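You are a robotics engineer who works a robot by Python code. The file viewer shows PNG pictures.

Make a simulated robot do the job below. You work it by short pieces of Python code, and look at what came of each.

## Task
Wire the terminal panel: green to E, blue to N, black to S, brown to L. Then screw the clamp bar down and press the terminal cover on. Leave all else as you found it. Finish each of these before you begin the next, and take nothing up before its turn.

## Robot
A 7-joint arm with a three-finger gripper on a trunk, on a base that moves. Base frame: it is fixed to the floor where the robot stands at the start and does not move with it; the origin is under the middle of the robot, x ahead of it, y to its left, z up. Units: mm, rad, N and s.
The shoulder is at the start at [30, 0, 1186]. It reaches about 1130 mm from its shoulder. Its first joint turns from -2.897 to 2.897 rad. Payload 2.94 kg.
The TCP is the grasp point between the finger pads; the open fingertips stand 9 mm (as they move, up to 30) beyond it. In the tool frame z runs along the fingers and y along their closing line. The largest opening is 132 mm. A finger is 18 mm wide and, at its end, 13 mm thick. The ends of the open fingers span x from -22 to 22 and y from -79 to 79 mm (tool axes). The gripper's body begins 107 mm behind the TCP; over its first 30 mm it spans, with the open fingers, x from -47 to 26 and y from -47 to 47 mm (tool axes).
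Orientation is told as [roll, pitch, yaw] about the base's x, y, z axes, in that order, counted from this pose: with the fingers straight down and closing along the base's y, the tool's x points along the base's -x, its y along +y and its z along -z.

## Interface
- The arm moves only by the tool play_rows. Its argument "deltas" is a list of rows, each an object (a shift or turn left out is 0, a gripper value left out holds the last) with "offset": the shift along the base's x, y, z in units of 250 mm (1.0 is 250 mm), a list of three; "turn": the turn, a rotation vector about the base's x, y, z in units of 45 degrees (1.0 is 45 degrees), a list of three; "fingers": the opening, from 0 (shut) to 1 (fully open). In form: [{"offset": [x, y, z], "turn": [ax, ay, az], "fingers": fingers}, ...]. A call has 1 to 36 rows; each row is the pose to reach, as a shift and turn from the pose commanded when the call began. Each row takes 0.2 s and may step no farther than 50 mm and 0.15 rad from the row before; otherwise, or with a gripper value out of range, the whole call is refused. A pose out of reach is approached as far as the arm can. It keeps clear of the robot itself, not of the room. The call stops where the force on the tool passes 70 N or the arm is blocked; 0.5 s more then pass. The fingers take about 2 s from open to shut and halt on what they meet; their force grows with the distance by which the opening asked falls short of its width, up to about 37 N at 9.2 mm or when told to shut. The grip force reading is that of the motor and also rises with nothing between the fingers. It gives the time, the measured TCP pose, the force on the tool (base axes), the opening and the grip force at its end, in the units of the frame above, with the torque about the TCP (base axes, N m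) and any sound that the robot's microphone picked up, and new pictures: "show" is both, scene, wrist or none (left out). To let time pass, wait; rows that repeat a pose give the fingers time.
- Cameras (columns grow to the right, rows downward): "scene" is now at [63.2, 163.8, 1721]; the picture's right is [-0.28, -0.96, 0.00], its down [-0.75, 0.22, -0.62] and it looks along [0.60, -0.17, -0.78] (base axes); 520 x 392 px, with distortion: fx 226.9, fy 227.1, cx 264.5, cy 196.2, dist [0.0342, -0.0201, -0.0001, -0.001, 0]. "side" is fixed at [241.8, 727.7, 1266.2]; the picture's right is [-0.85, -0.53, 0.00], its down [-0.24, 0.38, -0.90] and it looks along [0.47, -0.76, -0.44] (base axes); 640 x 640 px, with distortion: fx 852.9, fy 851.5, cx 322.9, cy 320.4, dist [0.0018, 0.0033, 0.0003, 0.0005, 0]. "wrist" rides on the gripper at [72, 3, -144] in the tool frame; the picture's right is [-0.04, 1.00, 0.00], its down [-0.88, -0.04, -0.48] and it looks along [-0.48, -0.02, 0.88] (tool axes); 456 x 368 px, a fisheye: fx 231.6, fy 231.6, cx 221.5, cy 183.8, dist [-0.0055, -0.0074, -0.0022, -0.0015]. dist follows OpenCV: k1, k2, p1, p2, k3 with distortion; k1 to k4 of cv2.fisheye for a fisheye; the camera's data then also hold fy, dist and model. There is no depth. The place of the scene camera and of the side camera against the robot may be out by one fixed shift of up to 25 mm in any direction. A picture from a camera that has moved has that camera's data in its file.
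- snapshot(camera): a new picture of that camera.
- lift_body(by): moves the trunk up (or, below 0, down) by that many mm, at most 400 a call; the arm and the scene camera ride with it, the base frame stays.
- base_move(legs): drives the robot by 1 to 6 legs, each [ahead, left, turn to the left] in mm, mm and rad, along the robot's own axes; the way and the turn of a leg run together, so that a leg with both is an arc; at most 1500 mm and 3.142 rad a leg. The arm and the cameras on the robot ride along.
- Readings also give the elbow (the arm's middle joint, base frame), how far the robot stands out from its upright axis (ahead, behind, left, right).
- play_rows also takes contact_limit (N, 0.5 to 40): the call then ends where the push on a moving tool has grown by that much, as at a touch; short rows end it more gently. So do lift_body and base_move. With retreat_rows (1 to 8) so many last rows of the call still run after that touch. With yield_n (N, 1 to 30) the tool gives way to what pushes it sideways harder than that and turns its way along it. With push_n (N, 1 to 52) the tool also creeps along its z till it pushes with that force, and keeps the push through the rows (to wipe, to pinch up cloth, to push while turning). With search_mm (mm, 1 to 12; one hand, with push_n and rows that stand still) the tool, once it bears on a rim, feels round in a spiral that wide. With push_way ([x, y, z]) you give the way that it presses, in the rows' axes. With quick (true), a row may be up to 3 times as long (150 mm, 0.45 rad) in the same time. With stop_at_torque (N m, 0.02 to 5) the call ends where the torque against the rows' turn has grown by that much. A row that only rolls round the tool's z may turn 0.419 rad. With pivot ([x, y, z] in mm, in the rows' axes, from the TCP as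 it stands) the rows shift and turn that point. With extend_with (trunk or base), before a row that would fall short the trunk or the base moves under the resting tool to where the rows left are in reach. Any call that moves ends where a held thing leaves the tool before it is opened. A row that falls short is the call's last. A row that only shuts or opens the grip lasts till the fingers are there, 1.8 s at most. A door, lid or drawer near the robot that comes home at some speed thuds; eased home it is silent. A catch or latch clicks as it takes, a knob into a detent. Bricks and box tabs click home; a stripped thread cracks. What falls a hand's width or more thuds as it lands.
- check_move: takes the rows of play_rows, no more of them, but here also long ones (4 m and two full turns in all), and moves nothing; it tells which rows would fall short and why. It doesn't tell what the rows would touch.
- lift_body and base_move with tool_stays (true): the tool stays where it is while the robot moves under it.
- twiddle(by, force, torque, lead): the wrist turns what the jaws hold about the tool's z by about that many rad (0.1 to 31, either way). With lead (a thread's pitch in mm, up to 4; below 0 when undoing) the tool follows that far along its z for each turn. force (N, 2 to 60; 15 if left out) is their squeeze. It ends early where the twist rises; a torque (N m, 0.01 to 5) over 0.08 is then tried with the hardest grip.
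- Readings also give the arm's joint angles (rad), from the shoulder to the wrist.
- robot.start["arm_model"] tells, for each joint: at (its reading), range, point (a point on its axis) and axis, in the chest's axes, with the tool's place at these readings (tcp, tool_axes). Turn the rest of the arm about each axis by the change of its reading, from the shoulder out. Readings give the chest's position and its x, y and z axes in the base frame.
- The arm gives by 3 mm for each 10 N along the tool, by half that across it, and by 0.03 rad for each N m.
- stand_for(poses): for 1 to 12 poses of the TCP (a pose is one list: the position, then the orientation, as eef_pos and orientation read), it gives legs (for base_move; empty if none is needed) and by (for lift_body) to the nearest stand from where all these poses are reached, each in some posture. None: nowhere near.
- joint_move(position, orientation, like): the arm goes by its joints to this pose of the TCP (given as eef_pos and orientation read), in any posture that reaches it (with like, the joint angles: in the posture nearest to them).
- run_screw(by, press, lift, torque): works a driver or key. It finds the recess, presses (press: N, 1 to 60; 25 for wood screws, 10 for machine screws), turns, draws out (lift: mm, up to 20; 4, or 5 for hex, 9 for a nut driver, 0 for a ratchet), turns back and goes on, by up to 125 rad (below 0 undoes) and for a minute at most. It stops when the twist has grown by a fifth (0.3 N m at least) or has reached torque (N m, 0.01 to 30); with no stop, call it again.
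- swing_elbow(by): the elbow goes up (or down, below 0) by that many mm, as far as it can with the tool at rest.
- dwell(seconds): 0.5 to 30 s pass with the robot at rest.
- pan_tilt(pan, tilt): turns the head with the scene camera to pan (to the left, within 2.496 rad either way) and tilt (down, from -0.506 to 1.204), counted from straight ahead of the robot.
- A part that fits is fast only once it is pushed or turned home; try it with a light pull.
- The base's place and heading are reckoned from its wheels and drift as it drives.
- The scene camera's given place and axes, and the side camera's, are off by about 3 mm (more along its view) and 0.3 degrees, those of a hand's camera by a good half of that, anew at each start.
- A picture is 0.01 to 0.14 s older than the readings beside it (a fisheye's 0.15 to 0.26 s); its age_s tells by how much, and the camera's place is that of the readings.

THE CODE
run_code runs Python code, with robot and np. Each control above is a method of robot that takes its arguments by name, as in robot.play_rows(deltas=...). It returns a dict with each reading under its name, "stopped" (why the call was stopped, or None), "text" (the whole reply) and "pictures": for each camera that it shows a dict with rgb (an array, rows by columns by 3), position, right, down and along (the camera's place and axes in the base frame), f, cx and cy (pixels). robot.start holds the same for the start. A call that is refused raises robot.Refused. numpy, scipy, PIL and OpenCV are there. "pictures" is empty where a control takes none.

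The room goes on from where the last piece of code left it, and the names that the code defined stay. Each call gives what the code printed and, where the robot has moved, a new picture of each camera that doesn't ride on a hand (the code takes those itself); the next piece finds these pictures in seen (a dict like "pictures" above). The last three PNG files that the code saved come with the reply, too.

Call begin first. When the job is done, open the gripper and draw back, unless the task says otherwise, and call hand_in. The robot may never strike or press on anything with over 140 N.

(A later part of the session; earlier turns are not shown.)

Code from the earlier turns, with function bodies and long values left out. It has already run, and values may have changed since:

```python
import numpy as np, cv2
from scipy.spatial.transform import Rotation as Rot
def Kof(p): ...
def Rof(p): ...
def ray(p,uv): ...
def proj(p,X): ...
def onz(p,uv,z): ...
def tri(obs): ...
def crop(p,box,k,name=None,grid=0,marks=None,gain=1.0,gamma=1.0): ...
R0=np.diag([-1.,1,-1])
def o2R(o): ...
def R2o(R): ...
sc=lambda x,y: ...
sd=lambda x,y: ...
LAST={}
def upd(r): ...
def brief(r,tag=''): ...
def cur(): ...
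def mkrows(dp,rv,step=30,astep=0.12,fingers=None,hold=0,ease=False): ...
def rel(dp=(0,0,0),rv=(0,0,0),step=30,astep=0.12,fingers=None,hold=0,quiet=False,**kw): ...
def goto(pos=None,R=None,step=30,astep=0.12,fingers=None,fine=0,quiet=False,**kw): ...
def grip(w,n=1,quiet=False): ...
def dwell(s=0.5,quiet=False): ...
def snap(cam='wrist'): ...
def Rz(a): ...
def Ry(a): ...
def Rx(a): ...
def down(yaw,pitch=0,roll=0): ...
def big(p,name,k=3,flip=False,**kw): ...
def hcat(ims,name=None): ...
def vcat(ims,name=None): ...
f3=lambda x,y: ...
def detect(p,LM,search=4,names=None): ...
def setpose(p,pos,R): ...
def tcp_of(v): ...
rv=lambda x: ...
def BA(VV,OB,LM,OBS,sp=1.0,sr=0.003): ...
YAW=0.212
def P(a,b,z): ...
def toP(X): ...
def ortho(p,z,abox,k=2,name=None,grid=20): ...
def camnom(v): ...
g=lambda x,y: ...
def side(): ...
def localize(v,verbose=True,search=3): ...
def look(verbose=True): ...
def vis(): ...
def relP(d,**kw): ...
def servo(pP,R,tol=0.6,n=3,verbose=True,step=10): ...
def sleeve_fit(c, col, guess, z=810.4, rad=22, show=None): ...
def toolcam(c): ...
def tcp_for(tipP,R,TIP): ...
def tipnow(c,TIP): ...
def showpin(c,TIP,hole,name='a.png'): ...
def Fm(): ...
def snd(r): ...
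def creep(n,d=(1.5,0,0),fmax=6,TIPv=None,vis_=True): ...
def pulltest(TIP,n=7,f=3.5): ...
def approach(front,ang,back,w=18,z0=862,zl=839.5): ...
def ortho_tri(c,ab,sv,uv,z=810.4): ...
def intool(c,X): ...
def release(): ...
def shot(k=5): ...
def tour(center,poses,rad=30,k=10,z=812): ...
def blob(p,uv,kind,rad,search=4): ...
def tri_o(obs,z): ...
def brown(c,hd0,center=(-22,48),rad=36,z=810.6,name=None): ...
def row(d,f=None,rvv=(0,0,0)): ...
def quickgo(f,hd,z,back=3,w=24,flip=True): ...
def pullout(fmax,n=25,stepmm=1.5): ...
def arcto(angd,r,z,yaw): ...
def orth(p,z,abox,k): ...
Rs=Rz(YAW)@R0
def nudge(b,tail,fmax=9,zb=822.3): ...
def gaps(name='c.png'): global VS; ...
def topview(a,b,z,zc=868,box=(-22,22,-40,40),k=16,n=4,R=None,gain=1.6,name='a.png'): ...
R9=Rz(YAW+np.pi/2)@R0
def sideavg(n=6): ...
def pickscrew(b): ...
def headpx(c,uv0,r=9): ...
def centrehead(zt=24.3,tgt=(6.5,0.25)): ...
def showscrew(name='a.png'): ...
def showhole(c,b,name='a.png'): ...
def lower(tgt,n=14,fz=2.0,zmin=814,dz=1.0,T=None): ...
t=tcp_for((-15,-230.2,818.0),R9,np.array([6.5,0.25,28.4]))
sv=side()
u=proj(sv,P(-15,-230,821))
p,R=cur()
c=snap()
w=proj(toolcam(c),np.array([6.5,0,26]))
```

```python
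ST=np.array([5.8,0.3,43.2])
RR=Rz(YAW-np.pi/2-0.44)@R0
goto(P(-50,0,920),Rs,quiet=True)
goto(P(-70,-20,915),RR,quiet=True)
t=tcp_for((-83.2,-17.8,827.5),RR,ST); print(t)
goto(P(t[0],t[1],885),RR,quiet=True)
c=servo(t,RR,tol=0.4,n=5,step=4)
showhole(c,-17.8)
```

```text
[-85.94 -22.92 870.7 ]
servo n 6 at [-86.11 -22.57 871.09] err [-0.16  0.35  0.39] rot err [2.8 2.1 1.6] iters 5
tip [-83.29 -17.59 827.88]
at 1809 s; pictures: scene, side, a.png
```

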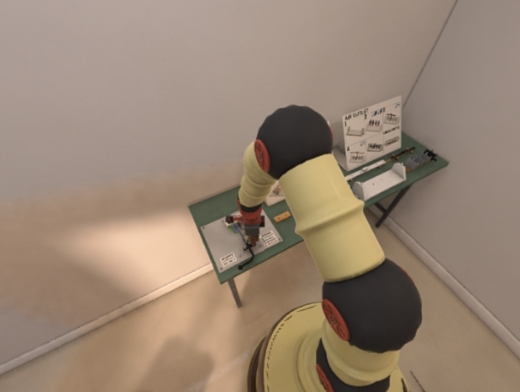

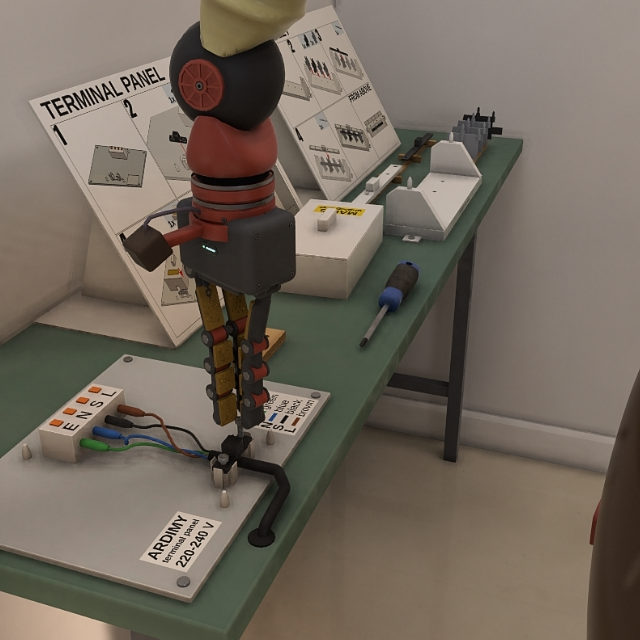

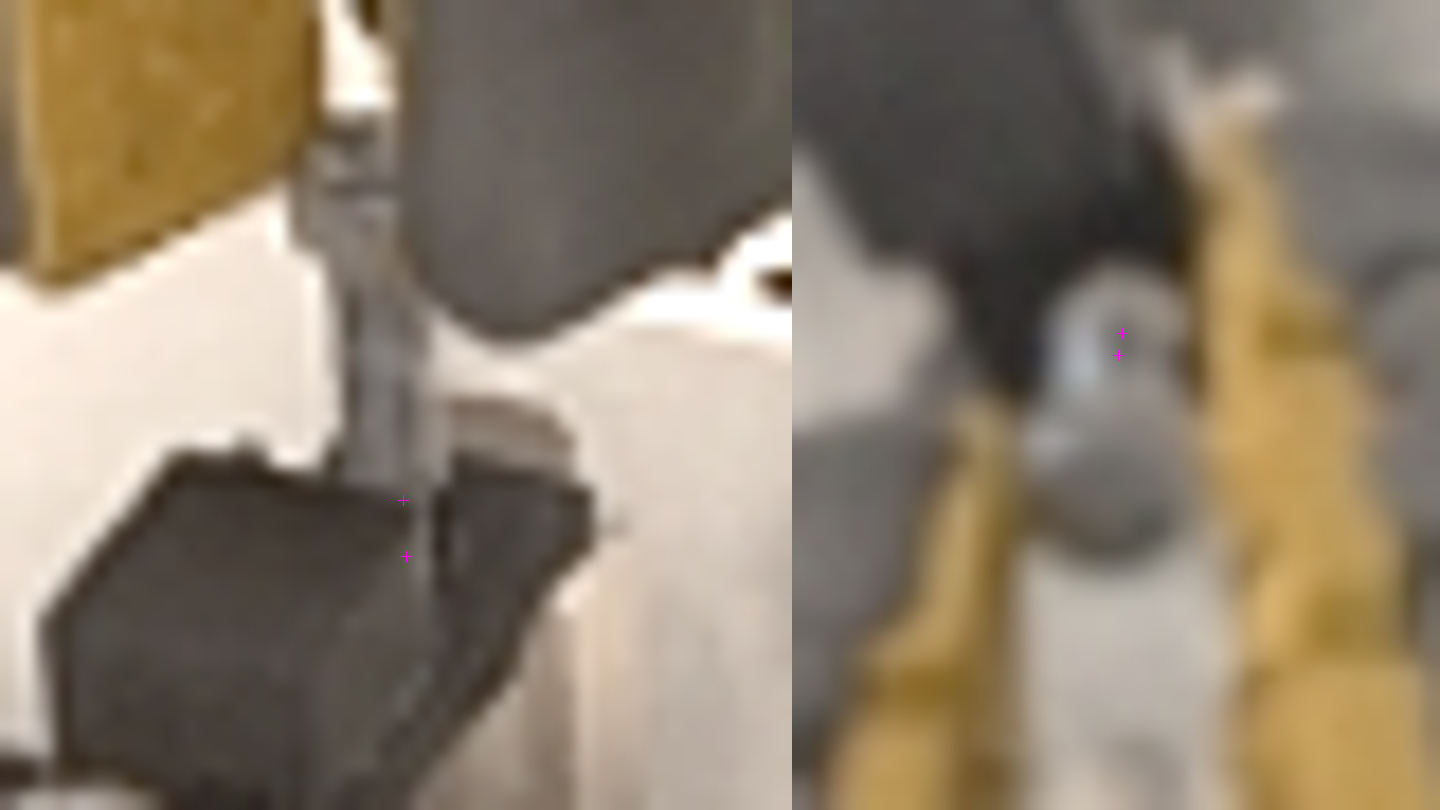

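```python
c=lower((-83.3,-17.8),n=16,zmin=813.4); showhole(c,-17.8)
```

```text
[-82.72 -17.77 827.67] [-0.15  0.49 -0.16] 8.7 []
[-83.45 -16.96 825.3 ] [-0.12  0.14 -0.03] 8.7 []
[-84.53 -17.51 824.14] [ 0.02 -0.13  0.06] 8.7 []
[-83.54 -17.74 823.06] [-0.04  0.09 -0.1 ] 8.7 []
[-82.92 -18.04 821.6 ] [-0.01 -0.32 -0.1 ] 8.7 []
[-83.7  -18.5  820.87] [ 0.09  0.22 -0.05] 8.7 []
[-83.27 -18.56 819.59] [-0.17 -0.29  0.01] 8.7 []
[-83.1  -17.43 818.46] [-0.21 -0.61  0.08] 8.7 []
[-83.   -17.44 817.41] [ 0.4  -0.84 -0.18] 8.7 []
[-82.93 -18.53 816.58] [ 0.1  -0.28  0.19] 8.7 []
[-82.91 -17.35 815.37] [ 0.12 -0.48  0.14] 8.7 []
[-82.78 -17.51 814.  ] [-0.16  0.03 -0.02] 8.7 []
[-83.44 -18.13 813.77] [ 0.1  -0.06  0.12] 8.7 []
[-83.49 -17.86 812.49] [-0.65 -2.54  1.11] 8.7 []
tip [-83.49 -17.86 812.49]
at 1823 s; pictures: scene, side, a.png
```

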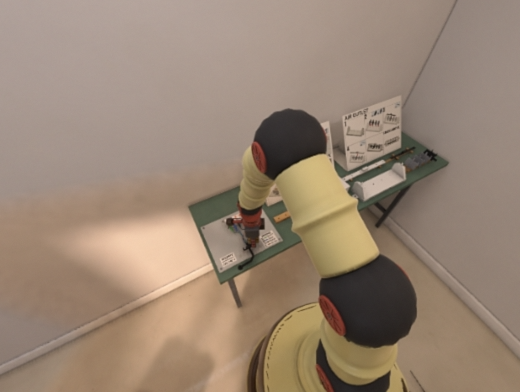

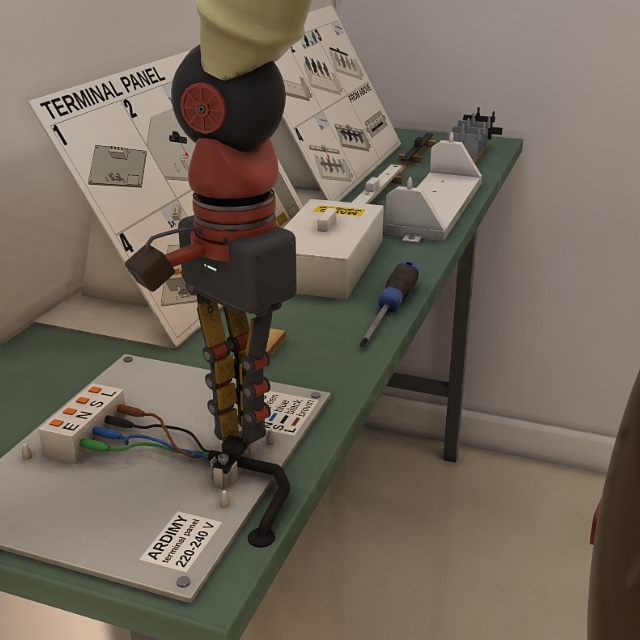

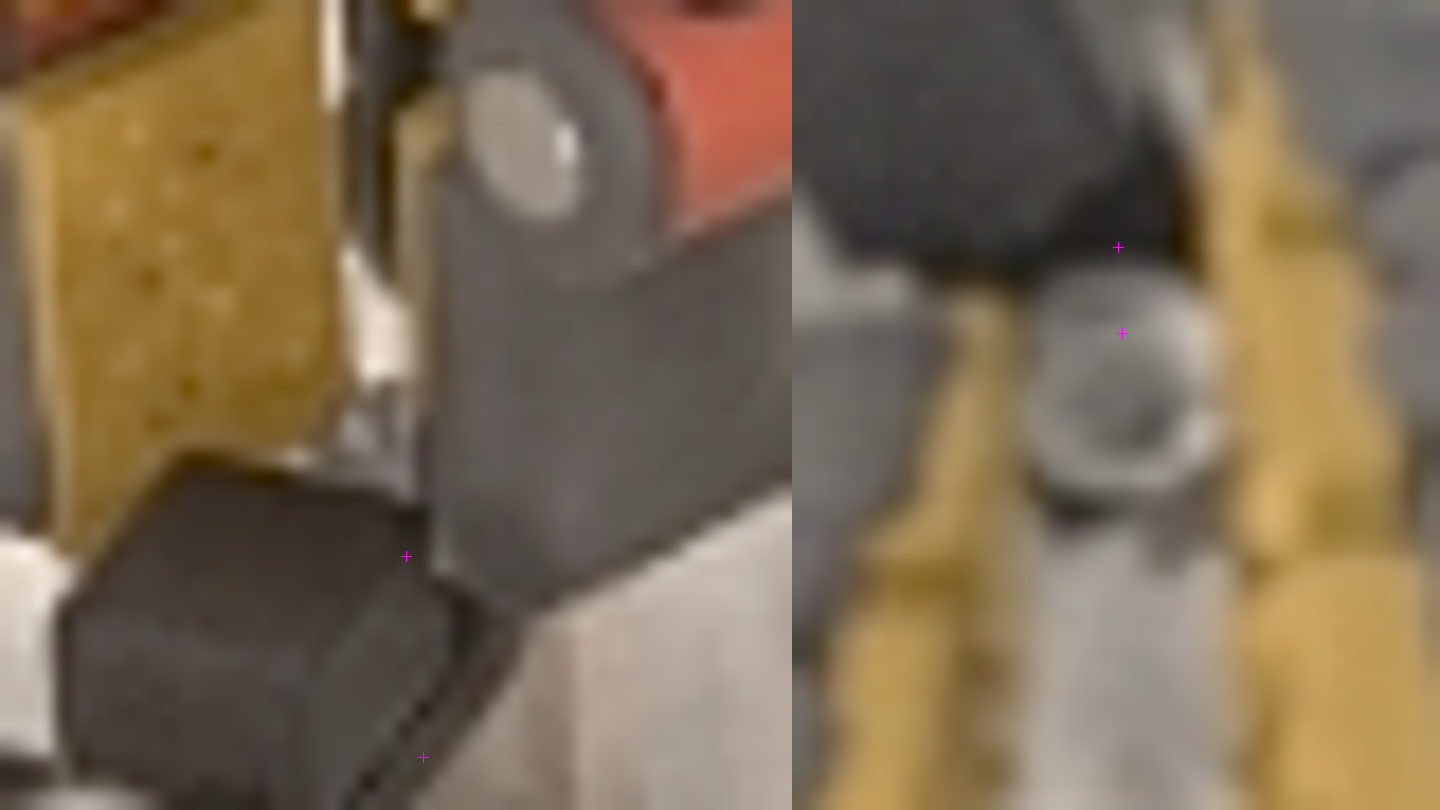

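```python
grip(13,1); grip(17,1); rel((0,0,25),step=3); print(Fm())
goto(P(-50,0,910),Rs,quiet=True); grip(90,1,True)
vs=topview(-83,0,828,zc=880,gain=1.0)
sv=sideavg(); u=proj(sv,P(-83,0,823)); crop(sv,(u[0]-30,u[1]-25,u[0]+30,u[1]+30),16,'c.png',gain=1.6,gamma=.8,marks=proj(sv,[P(-83.2,b,z) for z in (824.4,832) for b in (18.1,-17.9)]))
```

```text
t 1824.4 pos [625.8, 225.6, 857.0] ori [0.002, 0.004, -1.801] F [-0.9, 0.8, -0.6] T [0.0, -0.01, 0.0] w 13.5 gf 0.0 stop None ['mean force: [0.16, -1.39, 0.78]', "joints allow a turn about the tool's z of: [1.047, -4.887]"]
 t 1825.1 pos [626.6, 225.4, 855.5] ori [0.002, 0.002, -1.801] F [-0.1, -0.8, -0.2] T [-0.01, -0.01, -0.01] w 17.3 gf 0.3 stop None ['mean force: [-0.1, -0.13, -0.02]', "joints allow a turn about the tool's z of: [1.047, -4.887]"]
 t 1827.2 pos [626.1, 224.5, 880.9] ori [0.004, 0.002, -1.801] F [0.0, -0.5, 0.1] T [-0.01, -0.02, 0.01] w 17.3 gf 0.1 stop None ["joints allow a turn about the tool's z of: [1.047, -4.887]"]
[ 0.45 -0.31 -0.11]
at 1838 s; pictures: scene, side, a.png, c.png
```

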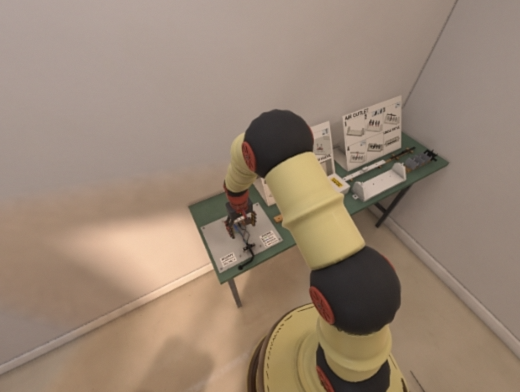

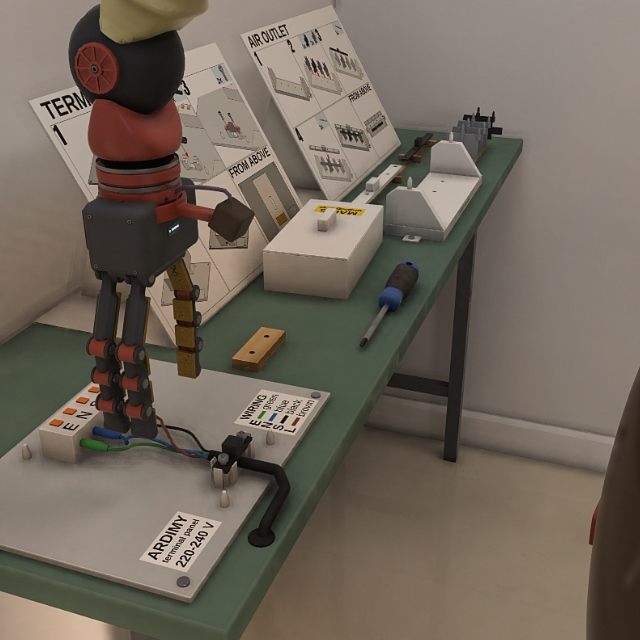

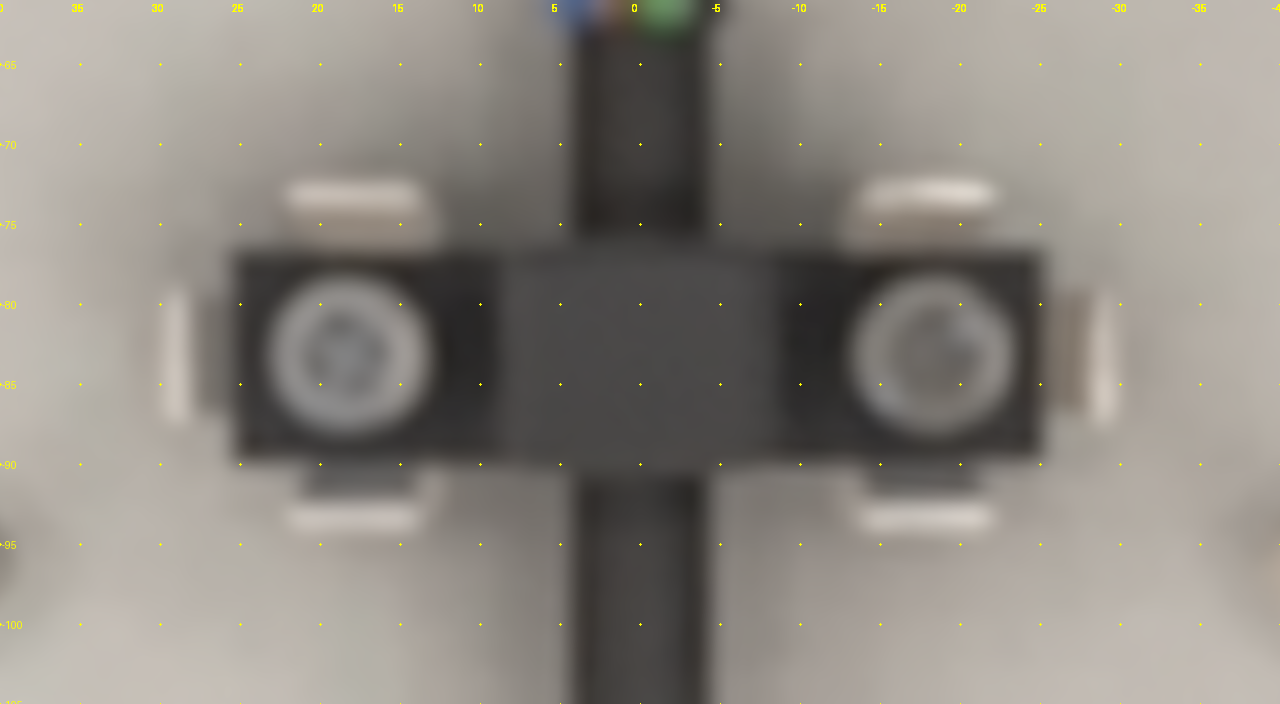

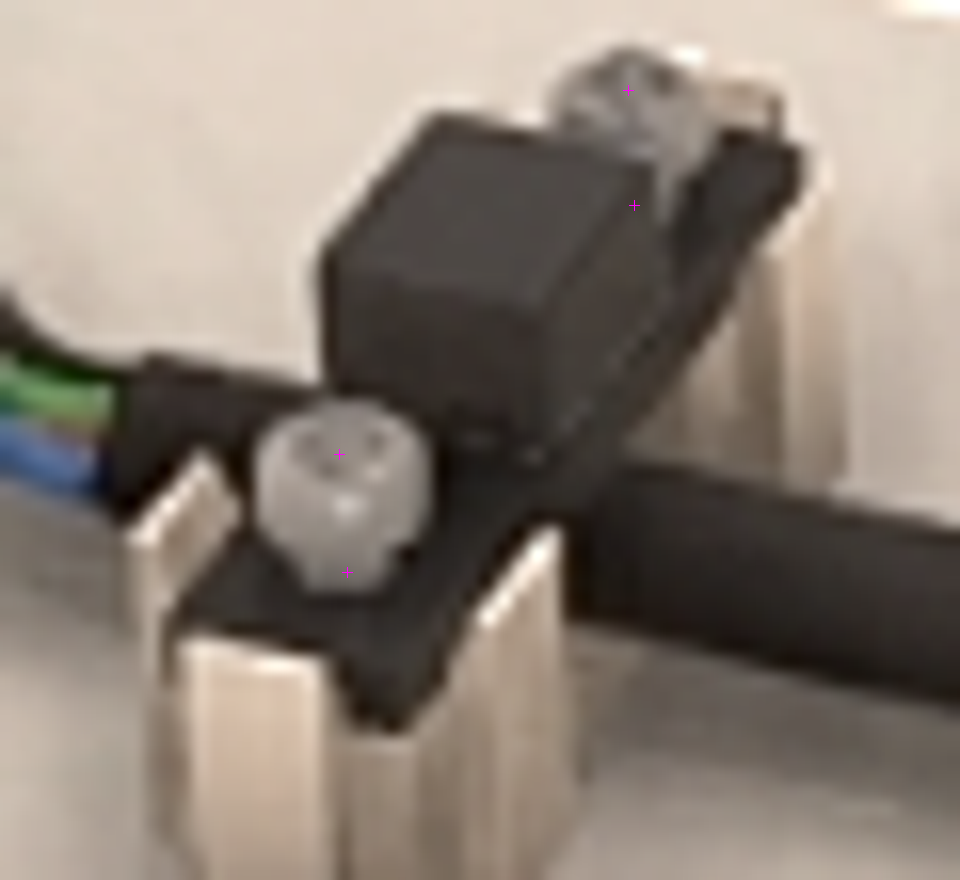

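```python
goto(P(-50,-50,930),Rs,quiet=True)
goto(P(-120,-290,925),R9,quiet=True); dwell(.6,True); d1=look()
goto(P(-120,-345,900),R9,quiet=True); dwell(.6,True); d2=look()
print(toP(d1['position']),toP(d2['position']))
vcat([ortho(d1,812,(-175,-50,-490,-235),5,grid=10),ortho(d2,815,(-175,-50,-490,-235),5,grid=10)],'a.png')
goto(P(-120,-200,960),R9,quiet=True); dwell(.6,True)
sv=sideavg(); crop(sv,(345,250,435,360),10,'c.png',gain=1.6,grid=10)
```

```text
loc n 4 tcp(panel) [-118.67 -291.14  925.74] ori [   0.2    4.6 1573.9] corr [-1.08 -0.16 -0.1  -0.04  0.34  0.78] vs read [-0.27  0.52 -1.06]
loc n 4 tcp(panel) [-119.83 -344.49  895.93] ori [   4.4    0.2 1566.3] corr [ 0.   -0.38 -0.44 -0.32 -0.14  0.18] vs read [-0.15  1.11 -0.87]
[-122.86 -360.4  1067.13] [-123.96 -414.34 1037.03]
at 1848 s; pictures: scene, side, a.png, c.png
```

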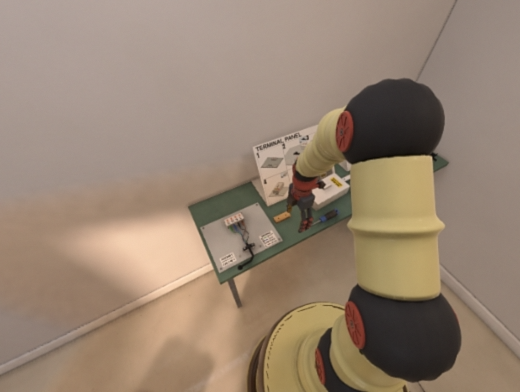

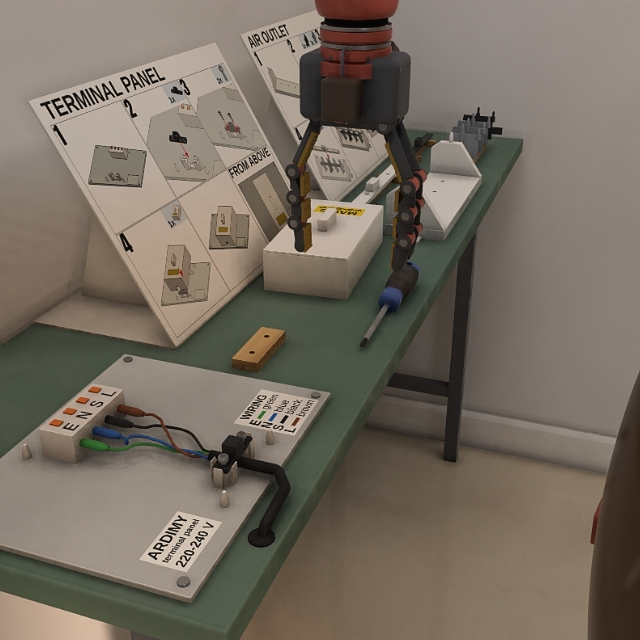

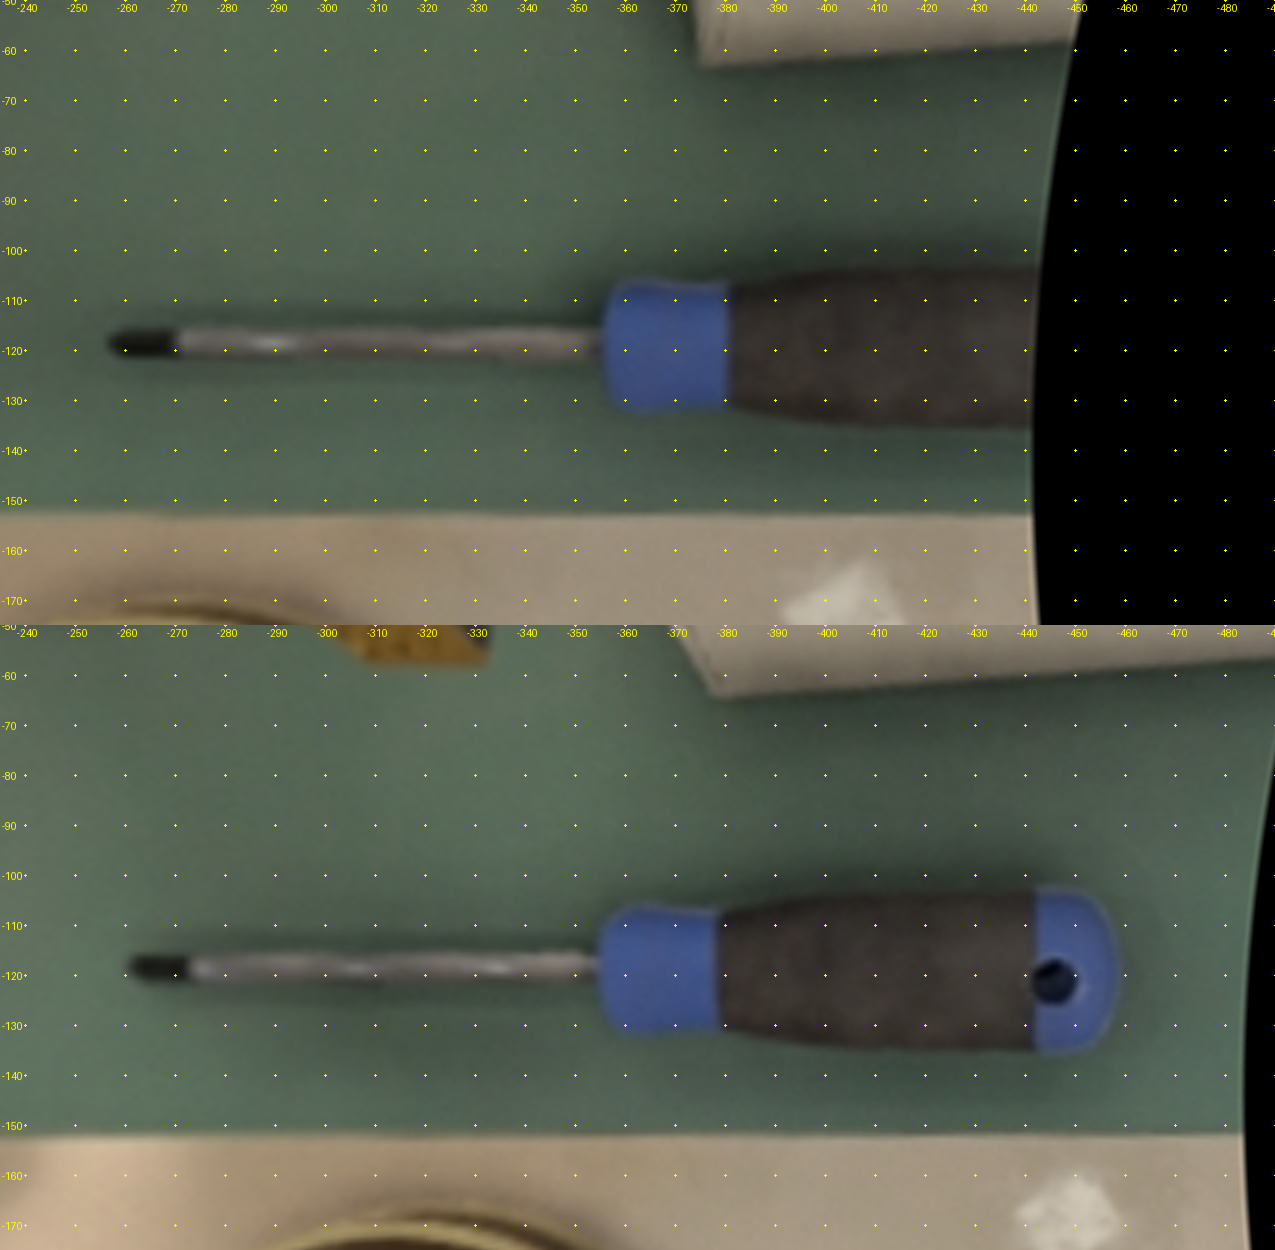

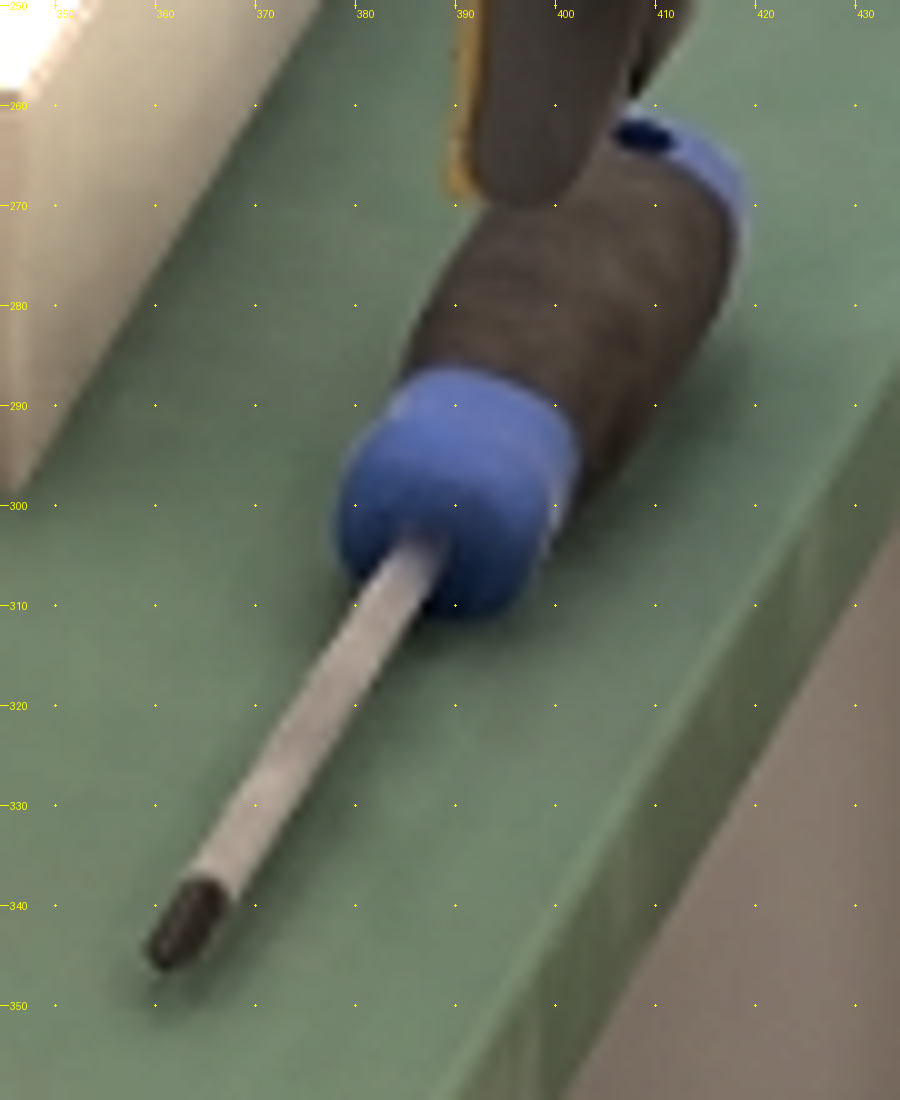

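```python
def RH(pitch=0.073,roll=0,yaw=0):
    # tool z along +a pitched down, tool x up
    R=np.array([[0,0,1.],[0,-1,0],[1,0,0]])  # columns x,y,z
    return Rz(YAW+yaw)@Ry(pitch)@R@Rz(roll)
print(RH().round(2), np.linalg.det(RH()))
def chk(poses):
    p0,R0_=cur(); rows=[]
    for p,R in poses:
        rows.append({'offset':list((p-p0)/250),'turn':list(Rot.from_matrix(R@R0_.T).as_rotvec()/(np.pi/4))})
    r=robot.check_move(deltas=rows); print(r['text'][:900]); return r
print(LAST['text'])
for roll in (0,np.pi):
    print('roll',roll)
    chk([(P(-250,-310,930),RH(np.pi/2,np.pi*0.75 if roll==0 else np.pi)),(P(-250,-310,900),RH(0.8,roll+0.01)),(P(-250,-310,824),RH(0.073,roll+0.01)),(P(-185,-310,819),RH(0.073,roll+0.01))])
```

```text
[[ 0.07  0.21  0.98]
 [ 0.02 -0.98  0.21]
 [ 1.    0.   -0.07]] 1.0000000000000002
time_s: 1847.9
eef_pos: [626.4, 42.8, 960.1]
orientation: [-0.002, -0.002, 1.784]
force: [-0.4, 0.2, -0.7]
mean force: [-0.35, 0.19, 0.19]
torque: [0.0, 0.0, 0.03]
grip_width: 89.5
gripper_force: 0.1
joint angles: [0.211, 0.136, 0.586, 1.836, 0.005, 0.578, -2.005]
elbow: [363.0, 98.1, 1552.0]
trunk travel left (down, up): [-255.0, 285.0]
robot x, y, heading: [127.6, 146.3, -0.007]
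stands out: [563.0, 295.0, 275.0, 270.0]
chest position: [135.3, 143.8, 1190.5]
chest axes: [[1.0, -0.0051, -0.004], [0.0051, 1.0, -0.0002], [0.004, 0.0002, 1.0]]
head pan, tilt: [-0.279, 0.895]
roll 0
would fall short: row 3, 4 (row 3: joint 3, 7 at its end (1 is at the shoulder); short by 27.0 mm and 0.262 rad; another posture of the arm reaches the last pose; with extend_with the robot looks for a place from which the rows are in reach)
roll 3.141592653589793
would fall short: row 3, 4 (row 3: joint 3, 7 at its end (1 is at the shoulder); short by 27.0 mm and 0.262 rad; another posture of the arm reaches the last pose; with extend_with the robot looks for a place from which the rows are in reach)
at 1848 s; pictures: scene, side
```

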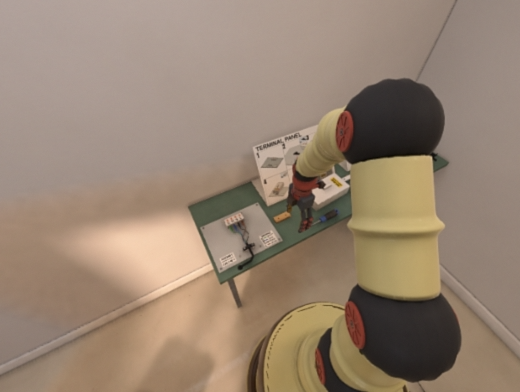

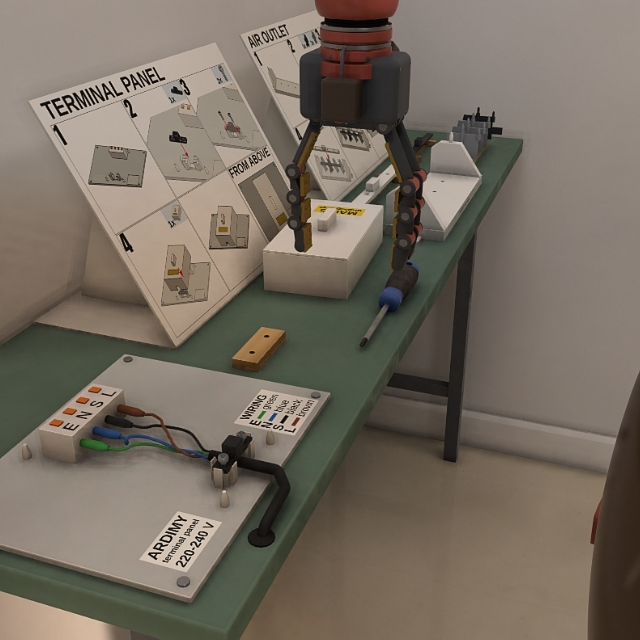

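```python
AM=robot.start['arm_model']; print(AM)
print([k for k in LAST.keys()])
```

```text
{'at': [0.50632, -0.02391, 0.6826, 1.88967, 0.00175, 0.59132, -0.50789], 'range': [[-2.86234, 2.86234], [-1.46608, 2.05949], [-0.45379, 1.65806], [0.03491, 2.56563], [-2.86234, 2.86234], [-2.00713, 2.00713], [-3.00197, 3.00197]], 'point': [[26.8, 0.5, -176.8], [26.3, 0.6, 1.2], [20.9, 3.3, 224.7], [168.8, -78.9, 376.6], [263.8, -131.5, 290.6], [401.8, -207.7, 58.3], [402.2, -207.8, -11.7]], 'axis': [[0.0031, -0.0005, -1.0], [0.485, 0.8745, 0.0011], [0.485, 0.8745, 0.0011], [0.485, 0.8745, 0.0011], [0.4915, -0.2716, -0.8275], [0.4863, 0.8738, 0.002], [0.0053, -0.0006, -1.0]], 'slides': [False, False, False, False, False, False, False], 'tcp': [403.2, -207.9, -209.7], 'tool_axes': [[-1.0, 0.0, -0.0053], [0.0, 1.0, -0.0006], [0.0053, -0.0006, -1.0]]}
['stopped', 'text', 'time_s', 'eef_pos', 'orientation', 'force', 'mean force', 'torque', 'grip_width', 'gripper_force', 'joint angles', 'elbow', 'trunk travel left (down, up)', 'robot x, y, heading', 'stands out', 'chest position', 'chest axes', 'head pan, tilt']
at 1848 s; pictures: none, as the robot has not moved
```

```python
from scipy.optimize import least_squares
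QA=np.array(AM['at']); QR=np.array(AM['range']); PT=np.array(AM['point']); AXS=np.array(AM['axis']); AXS/=np.linalg.norm(AXS,axis=1)[:,None]
def chest(): return np.array(LAST['chest position']),np.array(LAST['chest axes']).T
def fk(q,dz=0):
    R=np.eye(3); t=np.zeros(3); pts=[]
    for i in range(7):
        pts.append(R@PT[i]+t)
        Ri=Rot.from_rotvec(AXS[i]*(q[i]-QA[i])).as_matrix(); ti=PT[i]-Ri@PT[i]
        t=R@ti+t; R=R@Ri
    cp,cR=chest(); cp=cp+[0,0,dz]
    return cp+cR@(R@np.array(AM['tcp'])+t), cR@R@np.array(AM['tool_axes']).T, [cp+cR@x for x in pts]
q=np.array(LAST['joint angles']); p,R,pts=fk(q); print(p,cur()[0],Rot.from_matrix(R@cur()[1].T).as_rotvec()); print([toP(x).round() for x in pts])
def ik(p,R,q0,dz=0):
    def f(q):
        pp,RR_,_=fk(q,dz); return np.r_[pp-p,300*Rot.from_matrix(RR_@R.T).as_rotvec(),0.3*(q-q0)]
    s=least_squares(f,np.clip(q0,QR[:,0]+.06,QR[:,1]-.06),bounds=(QR[:,0]+.05,QR[:,1]-.05)); return s.x,np.linalg.norm(s.fun[:6])
def path(poses,q0=None,dz=0,n=8,verbose=True):
    q=np.array(LAST['joint angles']) if q0 is None else q0; p0,R0_,_=fk(q,dz)
    for p,R in poses:
        rv=Rot.from_matrix(R@R0_.T).as_rotvec(); worst=0
        for s in np.linspace(0,1,n+1)[1:]:
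            q,e=ik(p0+(p-p0)*s,Rot.from_rotvec(rv*s).as_matrix()@R0_,q,dz); worst=max(worst,e)
        if verbose: print(q.round(2),'err %.1f'%worst,'J4,J6 at',toP(fk(q,dz)[2][3]).round(),toP(fk(q,dz)[2][5]).round())
        p0,R0_=p,R
    return q
for roll in (0,np.pi/2,np.pi,-np.pi/2):
    print('roll',roll)
    for q0 in ([1.0,0.2,1.1,2.0,1.5,1.3,0],[1.0,0.2,1.1,2.0,-1.5,1.3,0],[1.0,0.2,1.1,2.0,1.5,-1.3,0],[1.0,0.2,1.1,2.0,-1.5,-1.3,0]):
        q,e=ik(P(-185,-310,819),RH(0.073,roll),np.array(q0))
        if e<1: print(q.round(2),toP(fk(q)[2][3]).round(),toP(fk(q)[2][5]).round())
```

```text
[623.5   43.33 963.5 ] [626.4  42.8 960.1] [-0. -0.  0.]
[array([-557.,   -3., 1014.]), array([-557.,   -3., 1192.]), array([-529.,  -16., 1413.]), array([-366.,  -90., 1553.]), array([-268., -134., 1466.]), array([-128., -199., 1232.]), array([-127., -199., 1162.])]
roll 0
[ 1.02  0.75  1.11  1.46  1.91  1.56 -0.16] [-442. -339. 1252.] [-452. -310.  839.]
[ 1.02  0.66  1.26  1.35  1.91  1.54 -0.11] [-449. -318. 1253.] [-452. -310.  839.]
[ 1.02  0.98  0.72  1.73 -1.23 -1.59  2.87] [-427. -383. 1246.] [-452. -310.  838.]
roll 1.5707963267948966
[1.02 0.88 0.89 1.61 1.91 1.58 1.34] [-433. -365. 1249.] [-452. -310.  839.]
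[ 1.02  0.49  1.54  1.12 -1.24 -1.5  -1.58] [-464. -275. 1252.] [-452. -310.  839.]
[-2.12  2.01  1.49  1.17  1.51 -1.24 -0.03] [-585.   78.  901.] [-452. -310.  839.]
[ 1.02  0.59  1.38  1.25 -1.24 -1.52 -1.64] [-455. -301. 1253.] [-452. -310.  839.]
roll 3.141592653589793
[1.02 0.98 0.72 1.73 1.91 1.59 2.87] [-427. -383. 1246.] [-452. -310.  839.]
[ 1.02  0.66  1.26  1.35 -1.24 -1.54 -0.11] [-449. -318. 1253.] [-452. -310.  839.]
[ 1.02  0.75  1.1   1.46 -1.23 -1.56 -0.17] [-442. -340. 1252.] [-452. -310.  839.]
[ 1.02  0.75  1.11  1.46 -1.23 -1.56 -0.16] [-442. -339. 1252.] [-452. -310.  839.]
roll -1.5707963267948966
[ 1.02  0.59  1.38  1.25  1.9   1.52 -1.64] [-455. -301. 1253.] [-452. -310.  839.]
[ 1.02  0.57  1.4   1.23  1.9   1.52 -1.63] [-456. -297. 1253.] [-452. -310.  839.]
[ 1.02  0.88  0.9   1.61 -1.23 -1.58  1.34] [-433. -365. 1249.] [-452. -310.  838.]
[ 1.02  0.88  0.89  1.61 -1.23 -1.58  1.34] [-433. -365. 1249.] [-452. -310.  838.]
at 1848 s; pictures: none, as the robot has not moved
```

```python
def FT(n=30):
    F=[];T=[]
    for i in range(n):
        r=dwell(0.5,True); F.append(r['mean force']); T.append(r['torque'])
    return np.mean(F,0)@Rz(YAW),np.mean(T,0)@Rz(YAW),np.std(T,0)/np.sqrt(n)
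grip(52,1,True)
goto(P(-119,-418,900),R9,quiet=True)
goto(P(-119,-418,870),R9,quiet=True,fine=1); dwell(.5,True); c=snap()
ft0=FT(); print(ft0)
vcat([ortho(c,817,(-175,-50,-490,-235),5,grid=10)],'a.png'); big(c,'b.png',2); print(toP(c['position']),toP(cur()[0]))
```

```text
(array([-0.01,  0.03, -0.04]), array([ 0.  , -0.01,  0.  ]), array([0., 0., 0.]))
[-120.24 -490.32 1013.6 ] [-117.96 -418.39  870.4 ]
at 1869 s; pictures: scene, side, a.png, b.png
```

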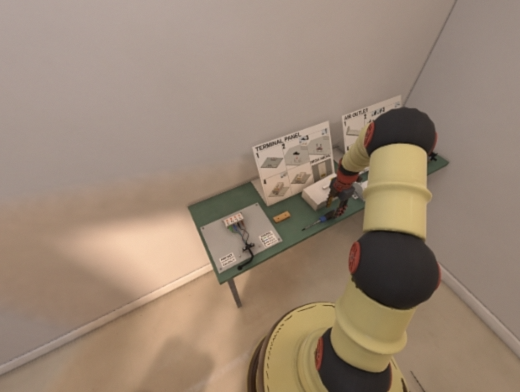

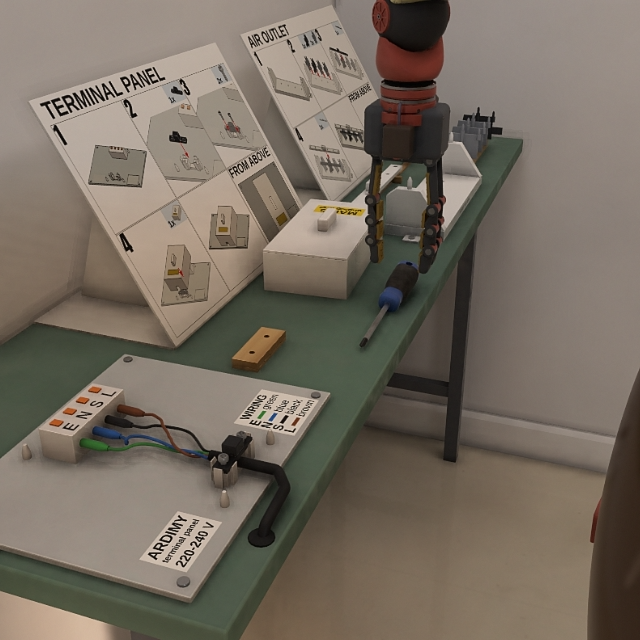

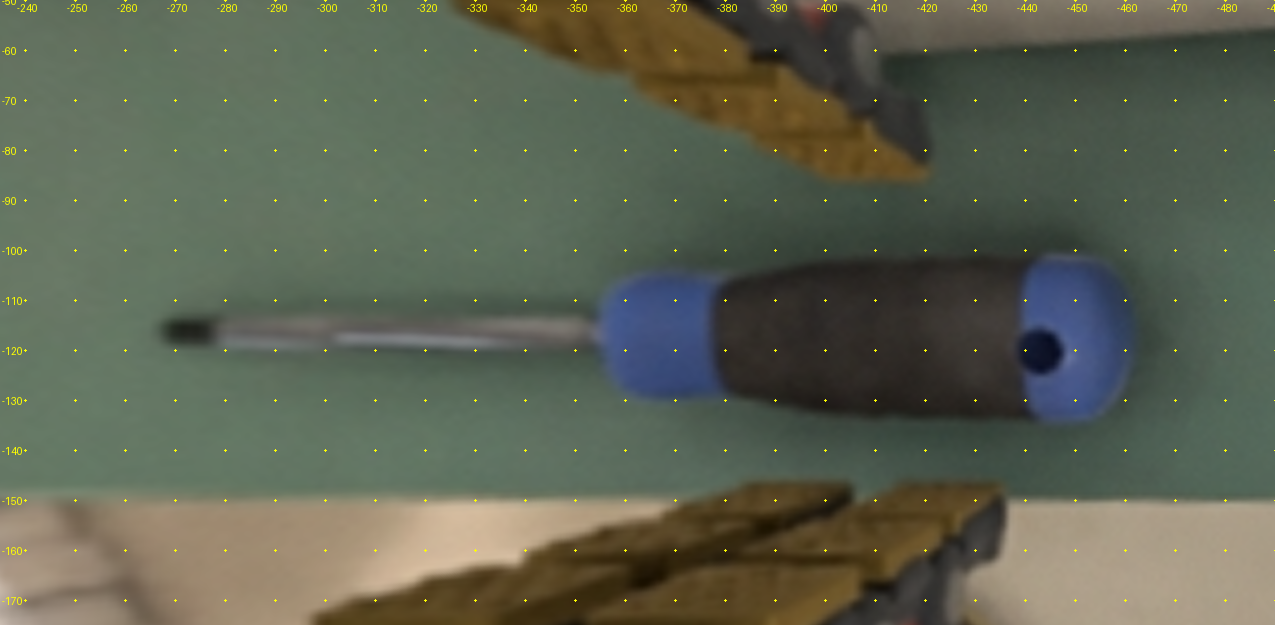

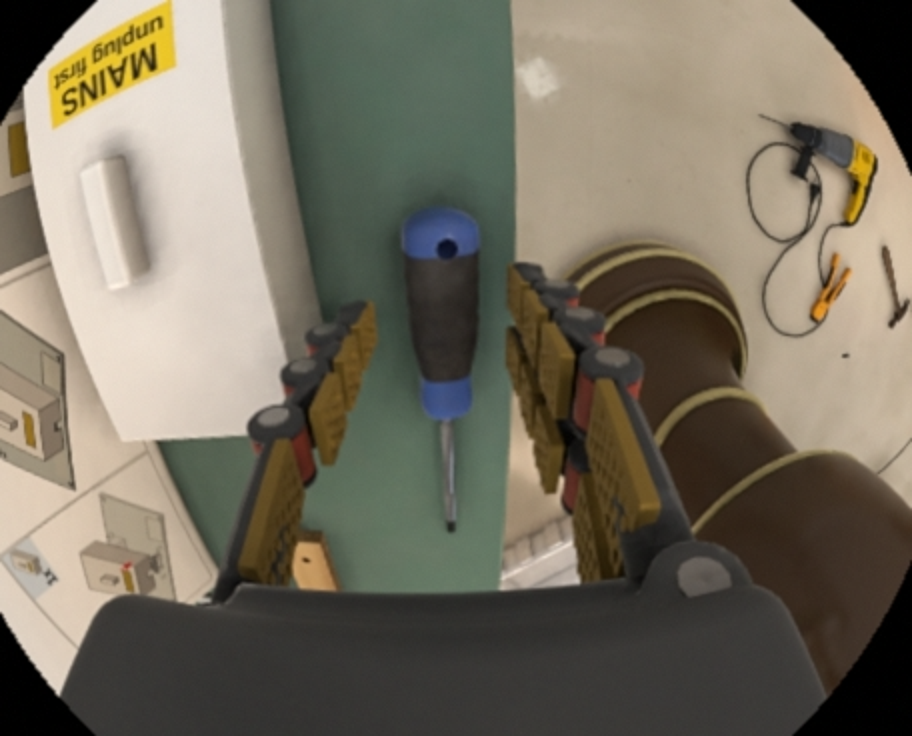

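```python
goto(P(-117.3,-418,834.5),R9,quiet=True,step=6,fine=2); print(Fm(),toP(cur()[0])); PG=cur(); cg=snap()
grip(37,1); grip(0,2); print(Fm())
rel((0,0,36),step=4); dwell(.5,True)
ft1=FT(); np.set_printoptions(precision=4); print(ft0,ft1); 
dF=ft1[0]-ft0[0]; dT=ft1[1]-ft0[1]; print(dF,dT,'com b offset',dT[0]/dF[2]*1000); np.set_printoptions(precision=2)
c=snap(); sv=sideavg(3); hcat([crop(cg,(180,90,270,280),4,gain=1.4),crop(c,(180,90,270,280),4,gain=1.4),crop(sv,(340,220,440,340),6,gain=1.5)],'a.png')
```

```text
[-0.11 -0.06  0.24] [-115.96 -417.7   834.3 ]
 t 1873.1 pos [680.0, -168.7, 834.5] ori [0.008, -0.003, 1.782] F [-0.3, -0.4, 0.8] T [-0.03, 0.02, -0.03] w 36.1 gf 0.7 stop None ['mean force: [0.09, 0.0, 0.13]', "joints allow a turn about the tool's z of: [5.236, -0.698]"]
 t 1874.7 pos [679.5, -168.5, 834.7] ori [0.006, -0.001, 1.786] F [0.6, -0.1, -0.2] T [-0.01, 0.04, 0.02] w 33.9 gf 36.9 stop None ['mean force: [0.07, -0.23, -0.2]', "joints allow a turn about the tool's z of: [5.236, -0.698]"]
[ 0.17 -0.86  0.22]
 t 1877.4 pos [680.5, -169.0, 870.4] ori [0.006, 0.0, 1.786] F [-0.4, 0.2, -0.2] T [-0.05, -0.02, -0.01] w 33.9 gf 36.9 stop None ["joints allow a turn about the tool's z of: [5.236, -0.698]"]
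(array([-0.0059,  0.0279, -0.0387]), array([ 0.0013, -0.0051,  0.002 ]), array([0.004 , 0.0039, 0.0034])) (array([ 0.0403,  0.0622, -0.8963]), array([-0.0451,  0.0026, -0.006 ]), array([0.0042, 0.0035, 0.004 ]))
[ 0.0463  0.0344 -0.8577] [-0.0464  0.0076 -0.008 ] com b offset 54.14543580376047
at 1893 s; pictures: scene, side, a.png
```

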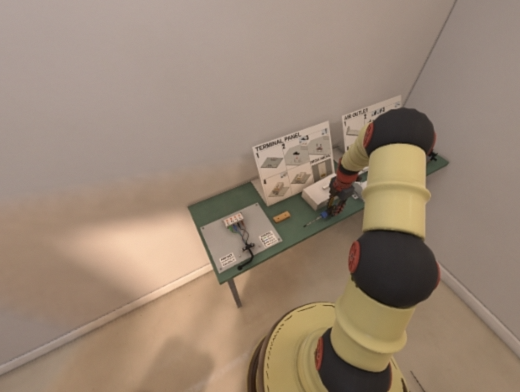

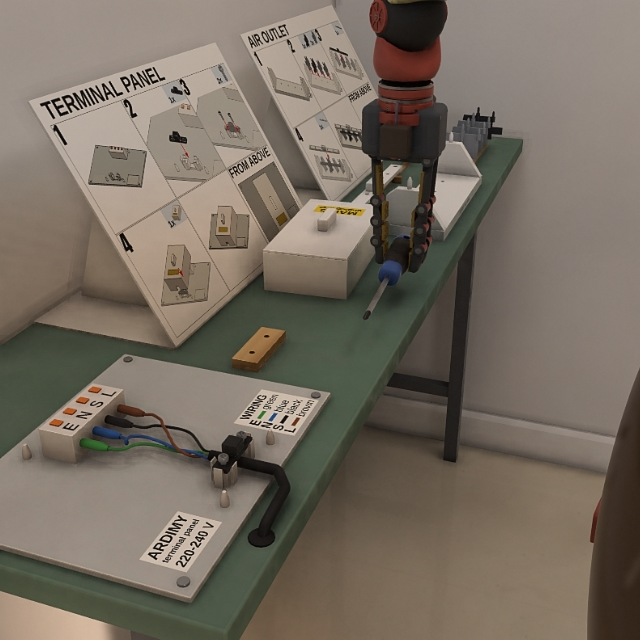

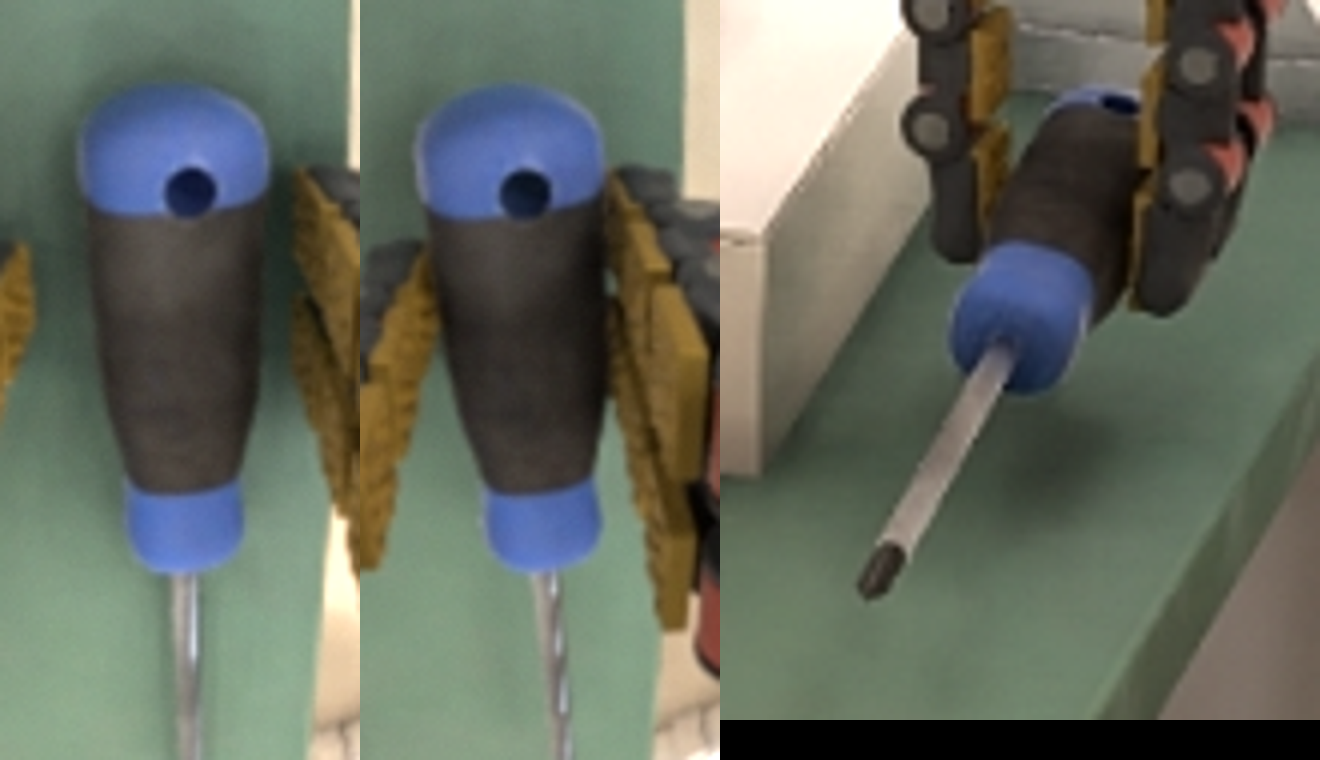

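```python
goto(P(-130,-400,900),R9,quiet=True)
goto(P(-172,-310,900),Rz(YAW+np.pi/2)@R0,quiet=True)
goto(P(-172,-310,890),Rs,quiet=True,fine=1); dwell(.6,True)
c=look(); sv=sideavg(3)
ortho(c,868,(-230,20,-370,-250),5,'a.png',grid=10); big(c,'b.png',2)
```

```text
loc n 7 tcp(panel) [-171.63 -311.69  890.55] ori [ 5.3  3.2 -0.5] corr [-0.67 -0.46 -0.11  0.05  0.52 -1.28] vs read [ 0.19 -0.43 -0.05]
at 1900 s; pictures: scene, side, a.png, b.png
```

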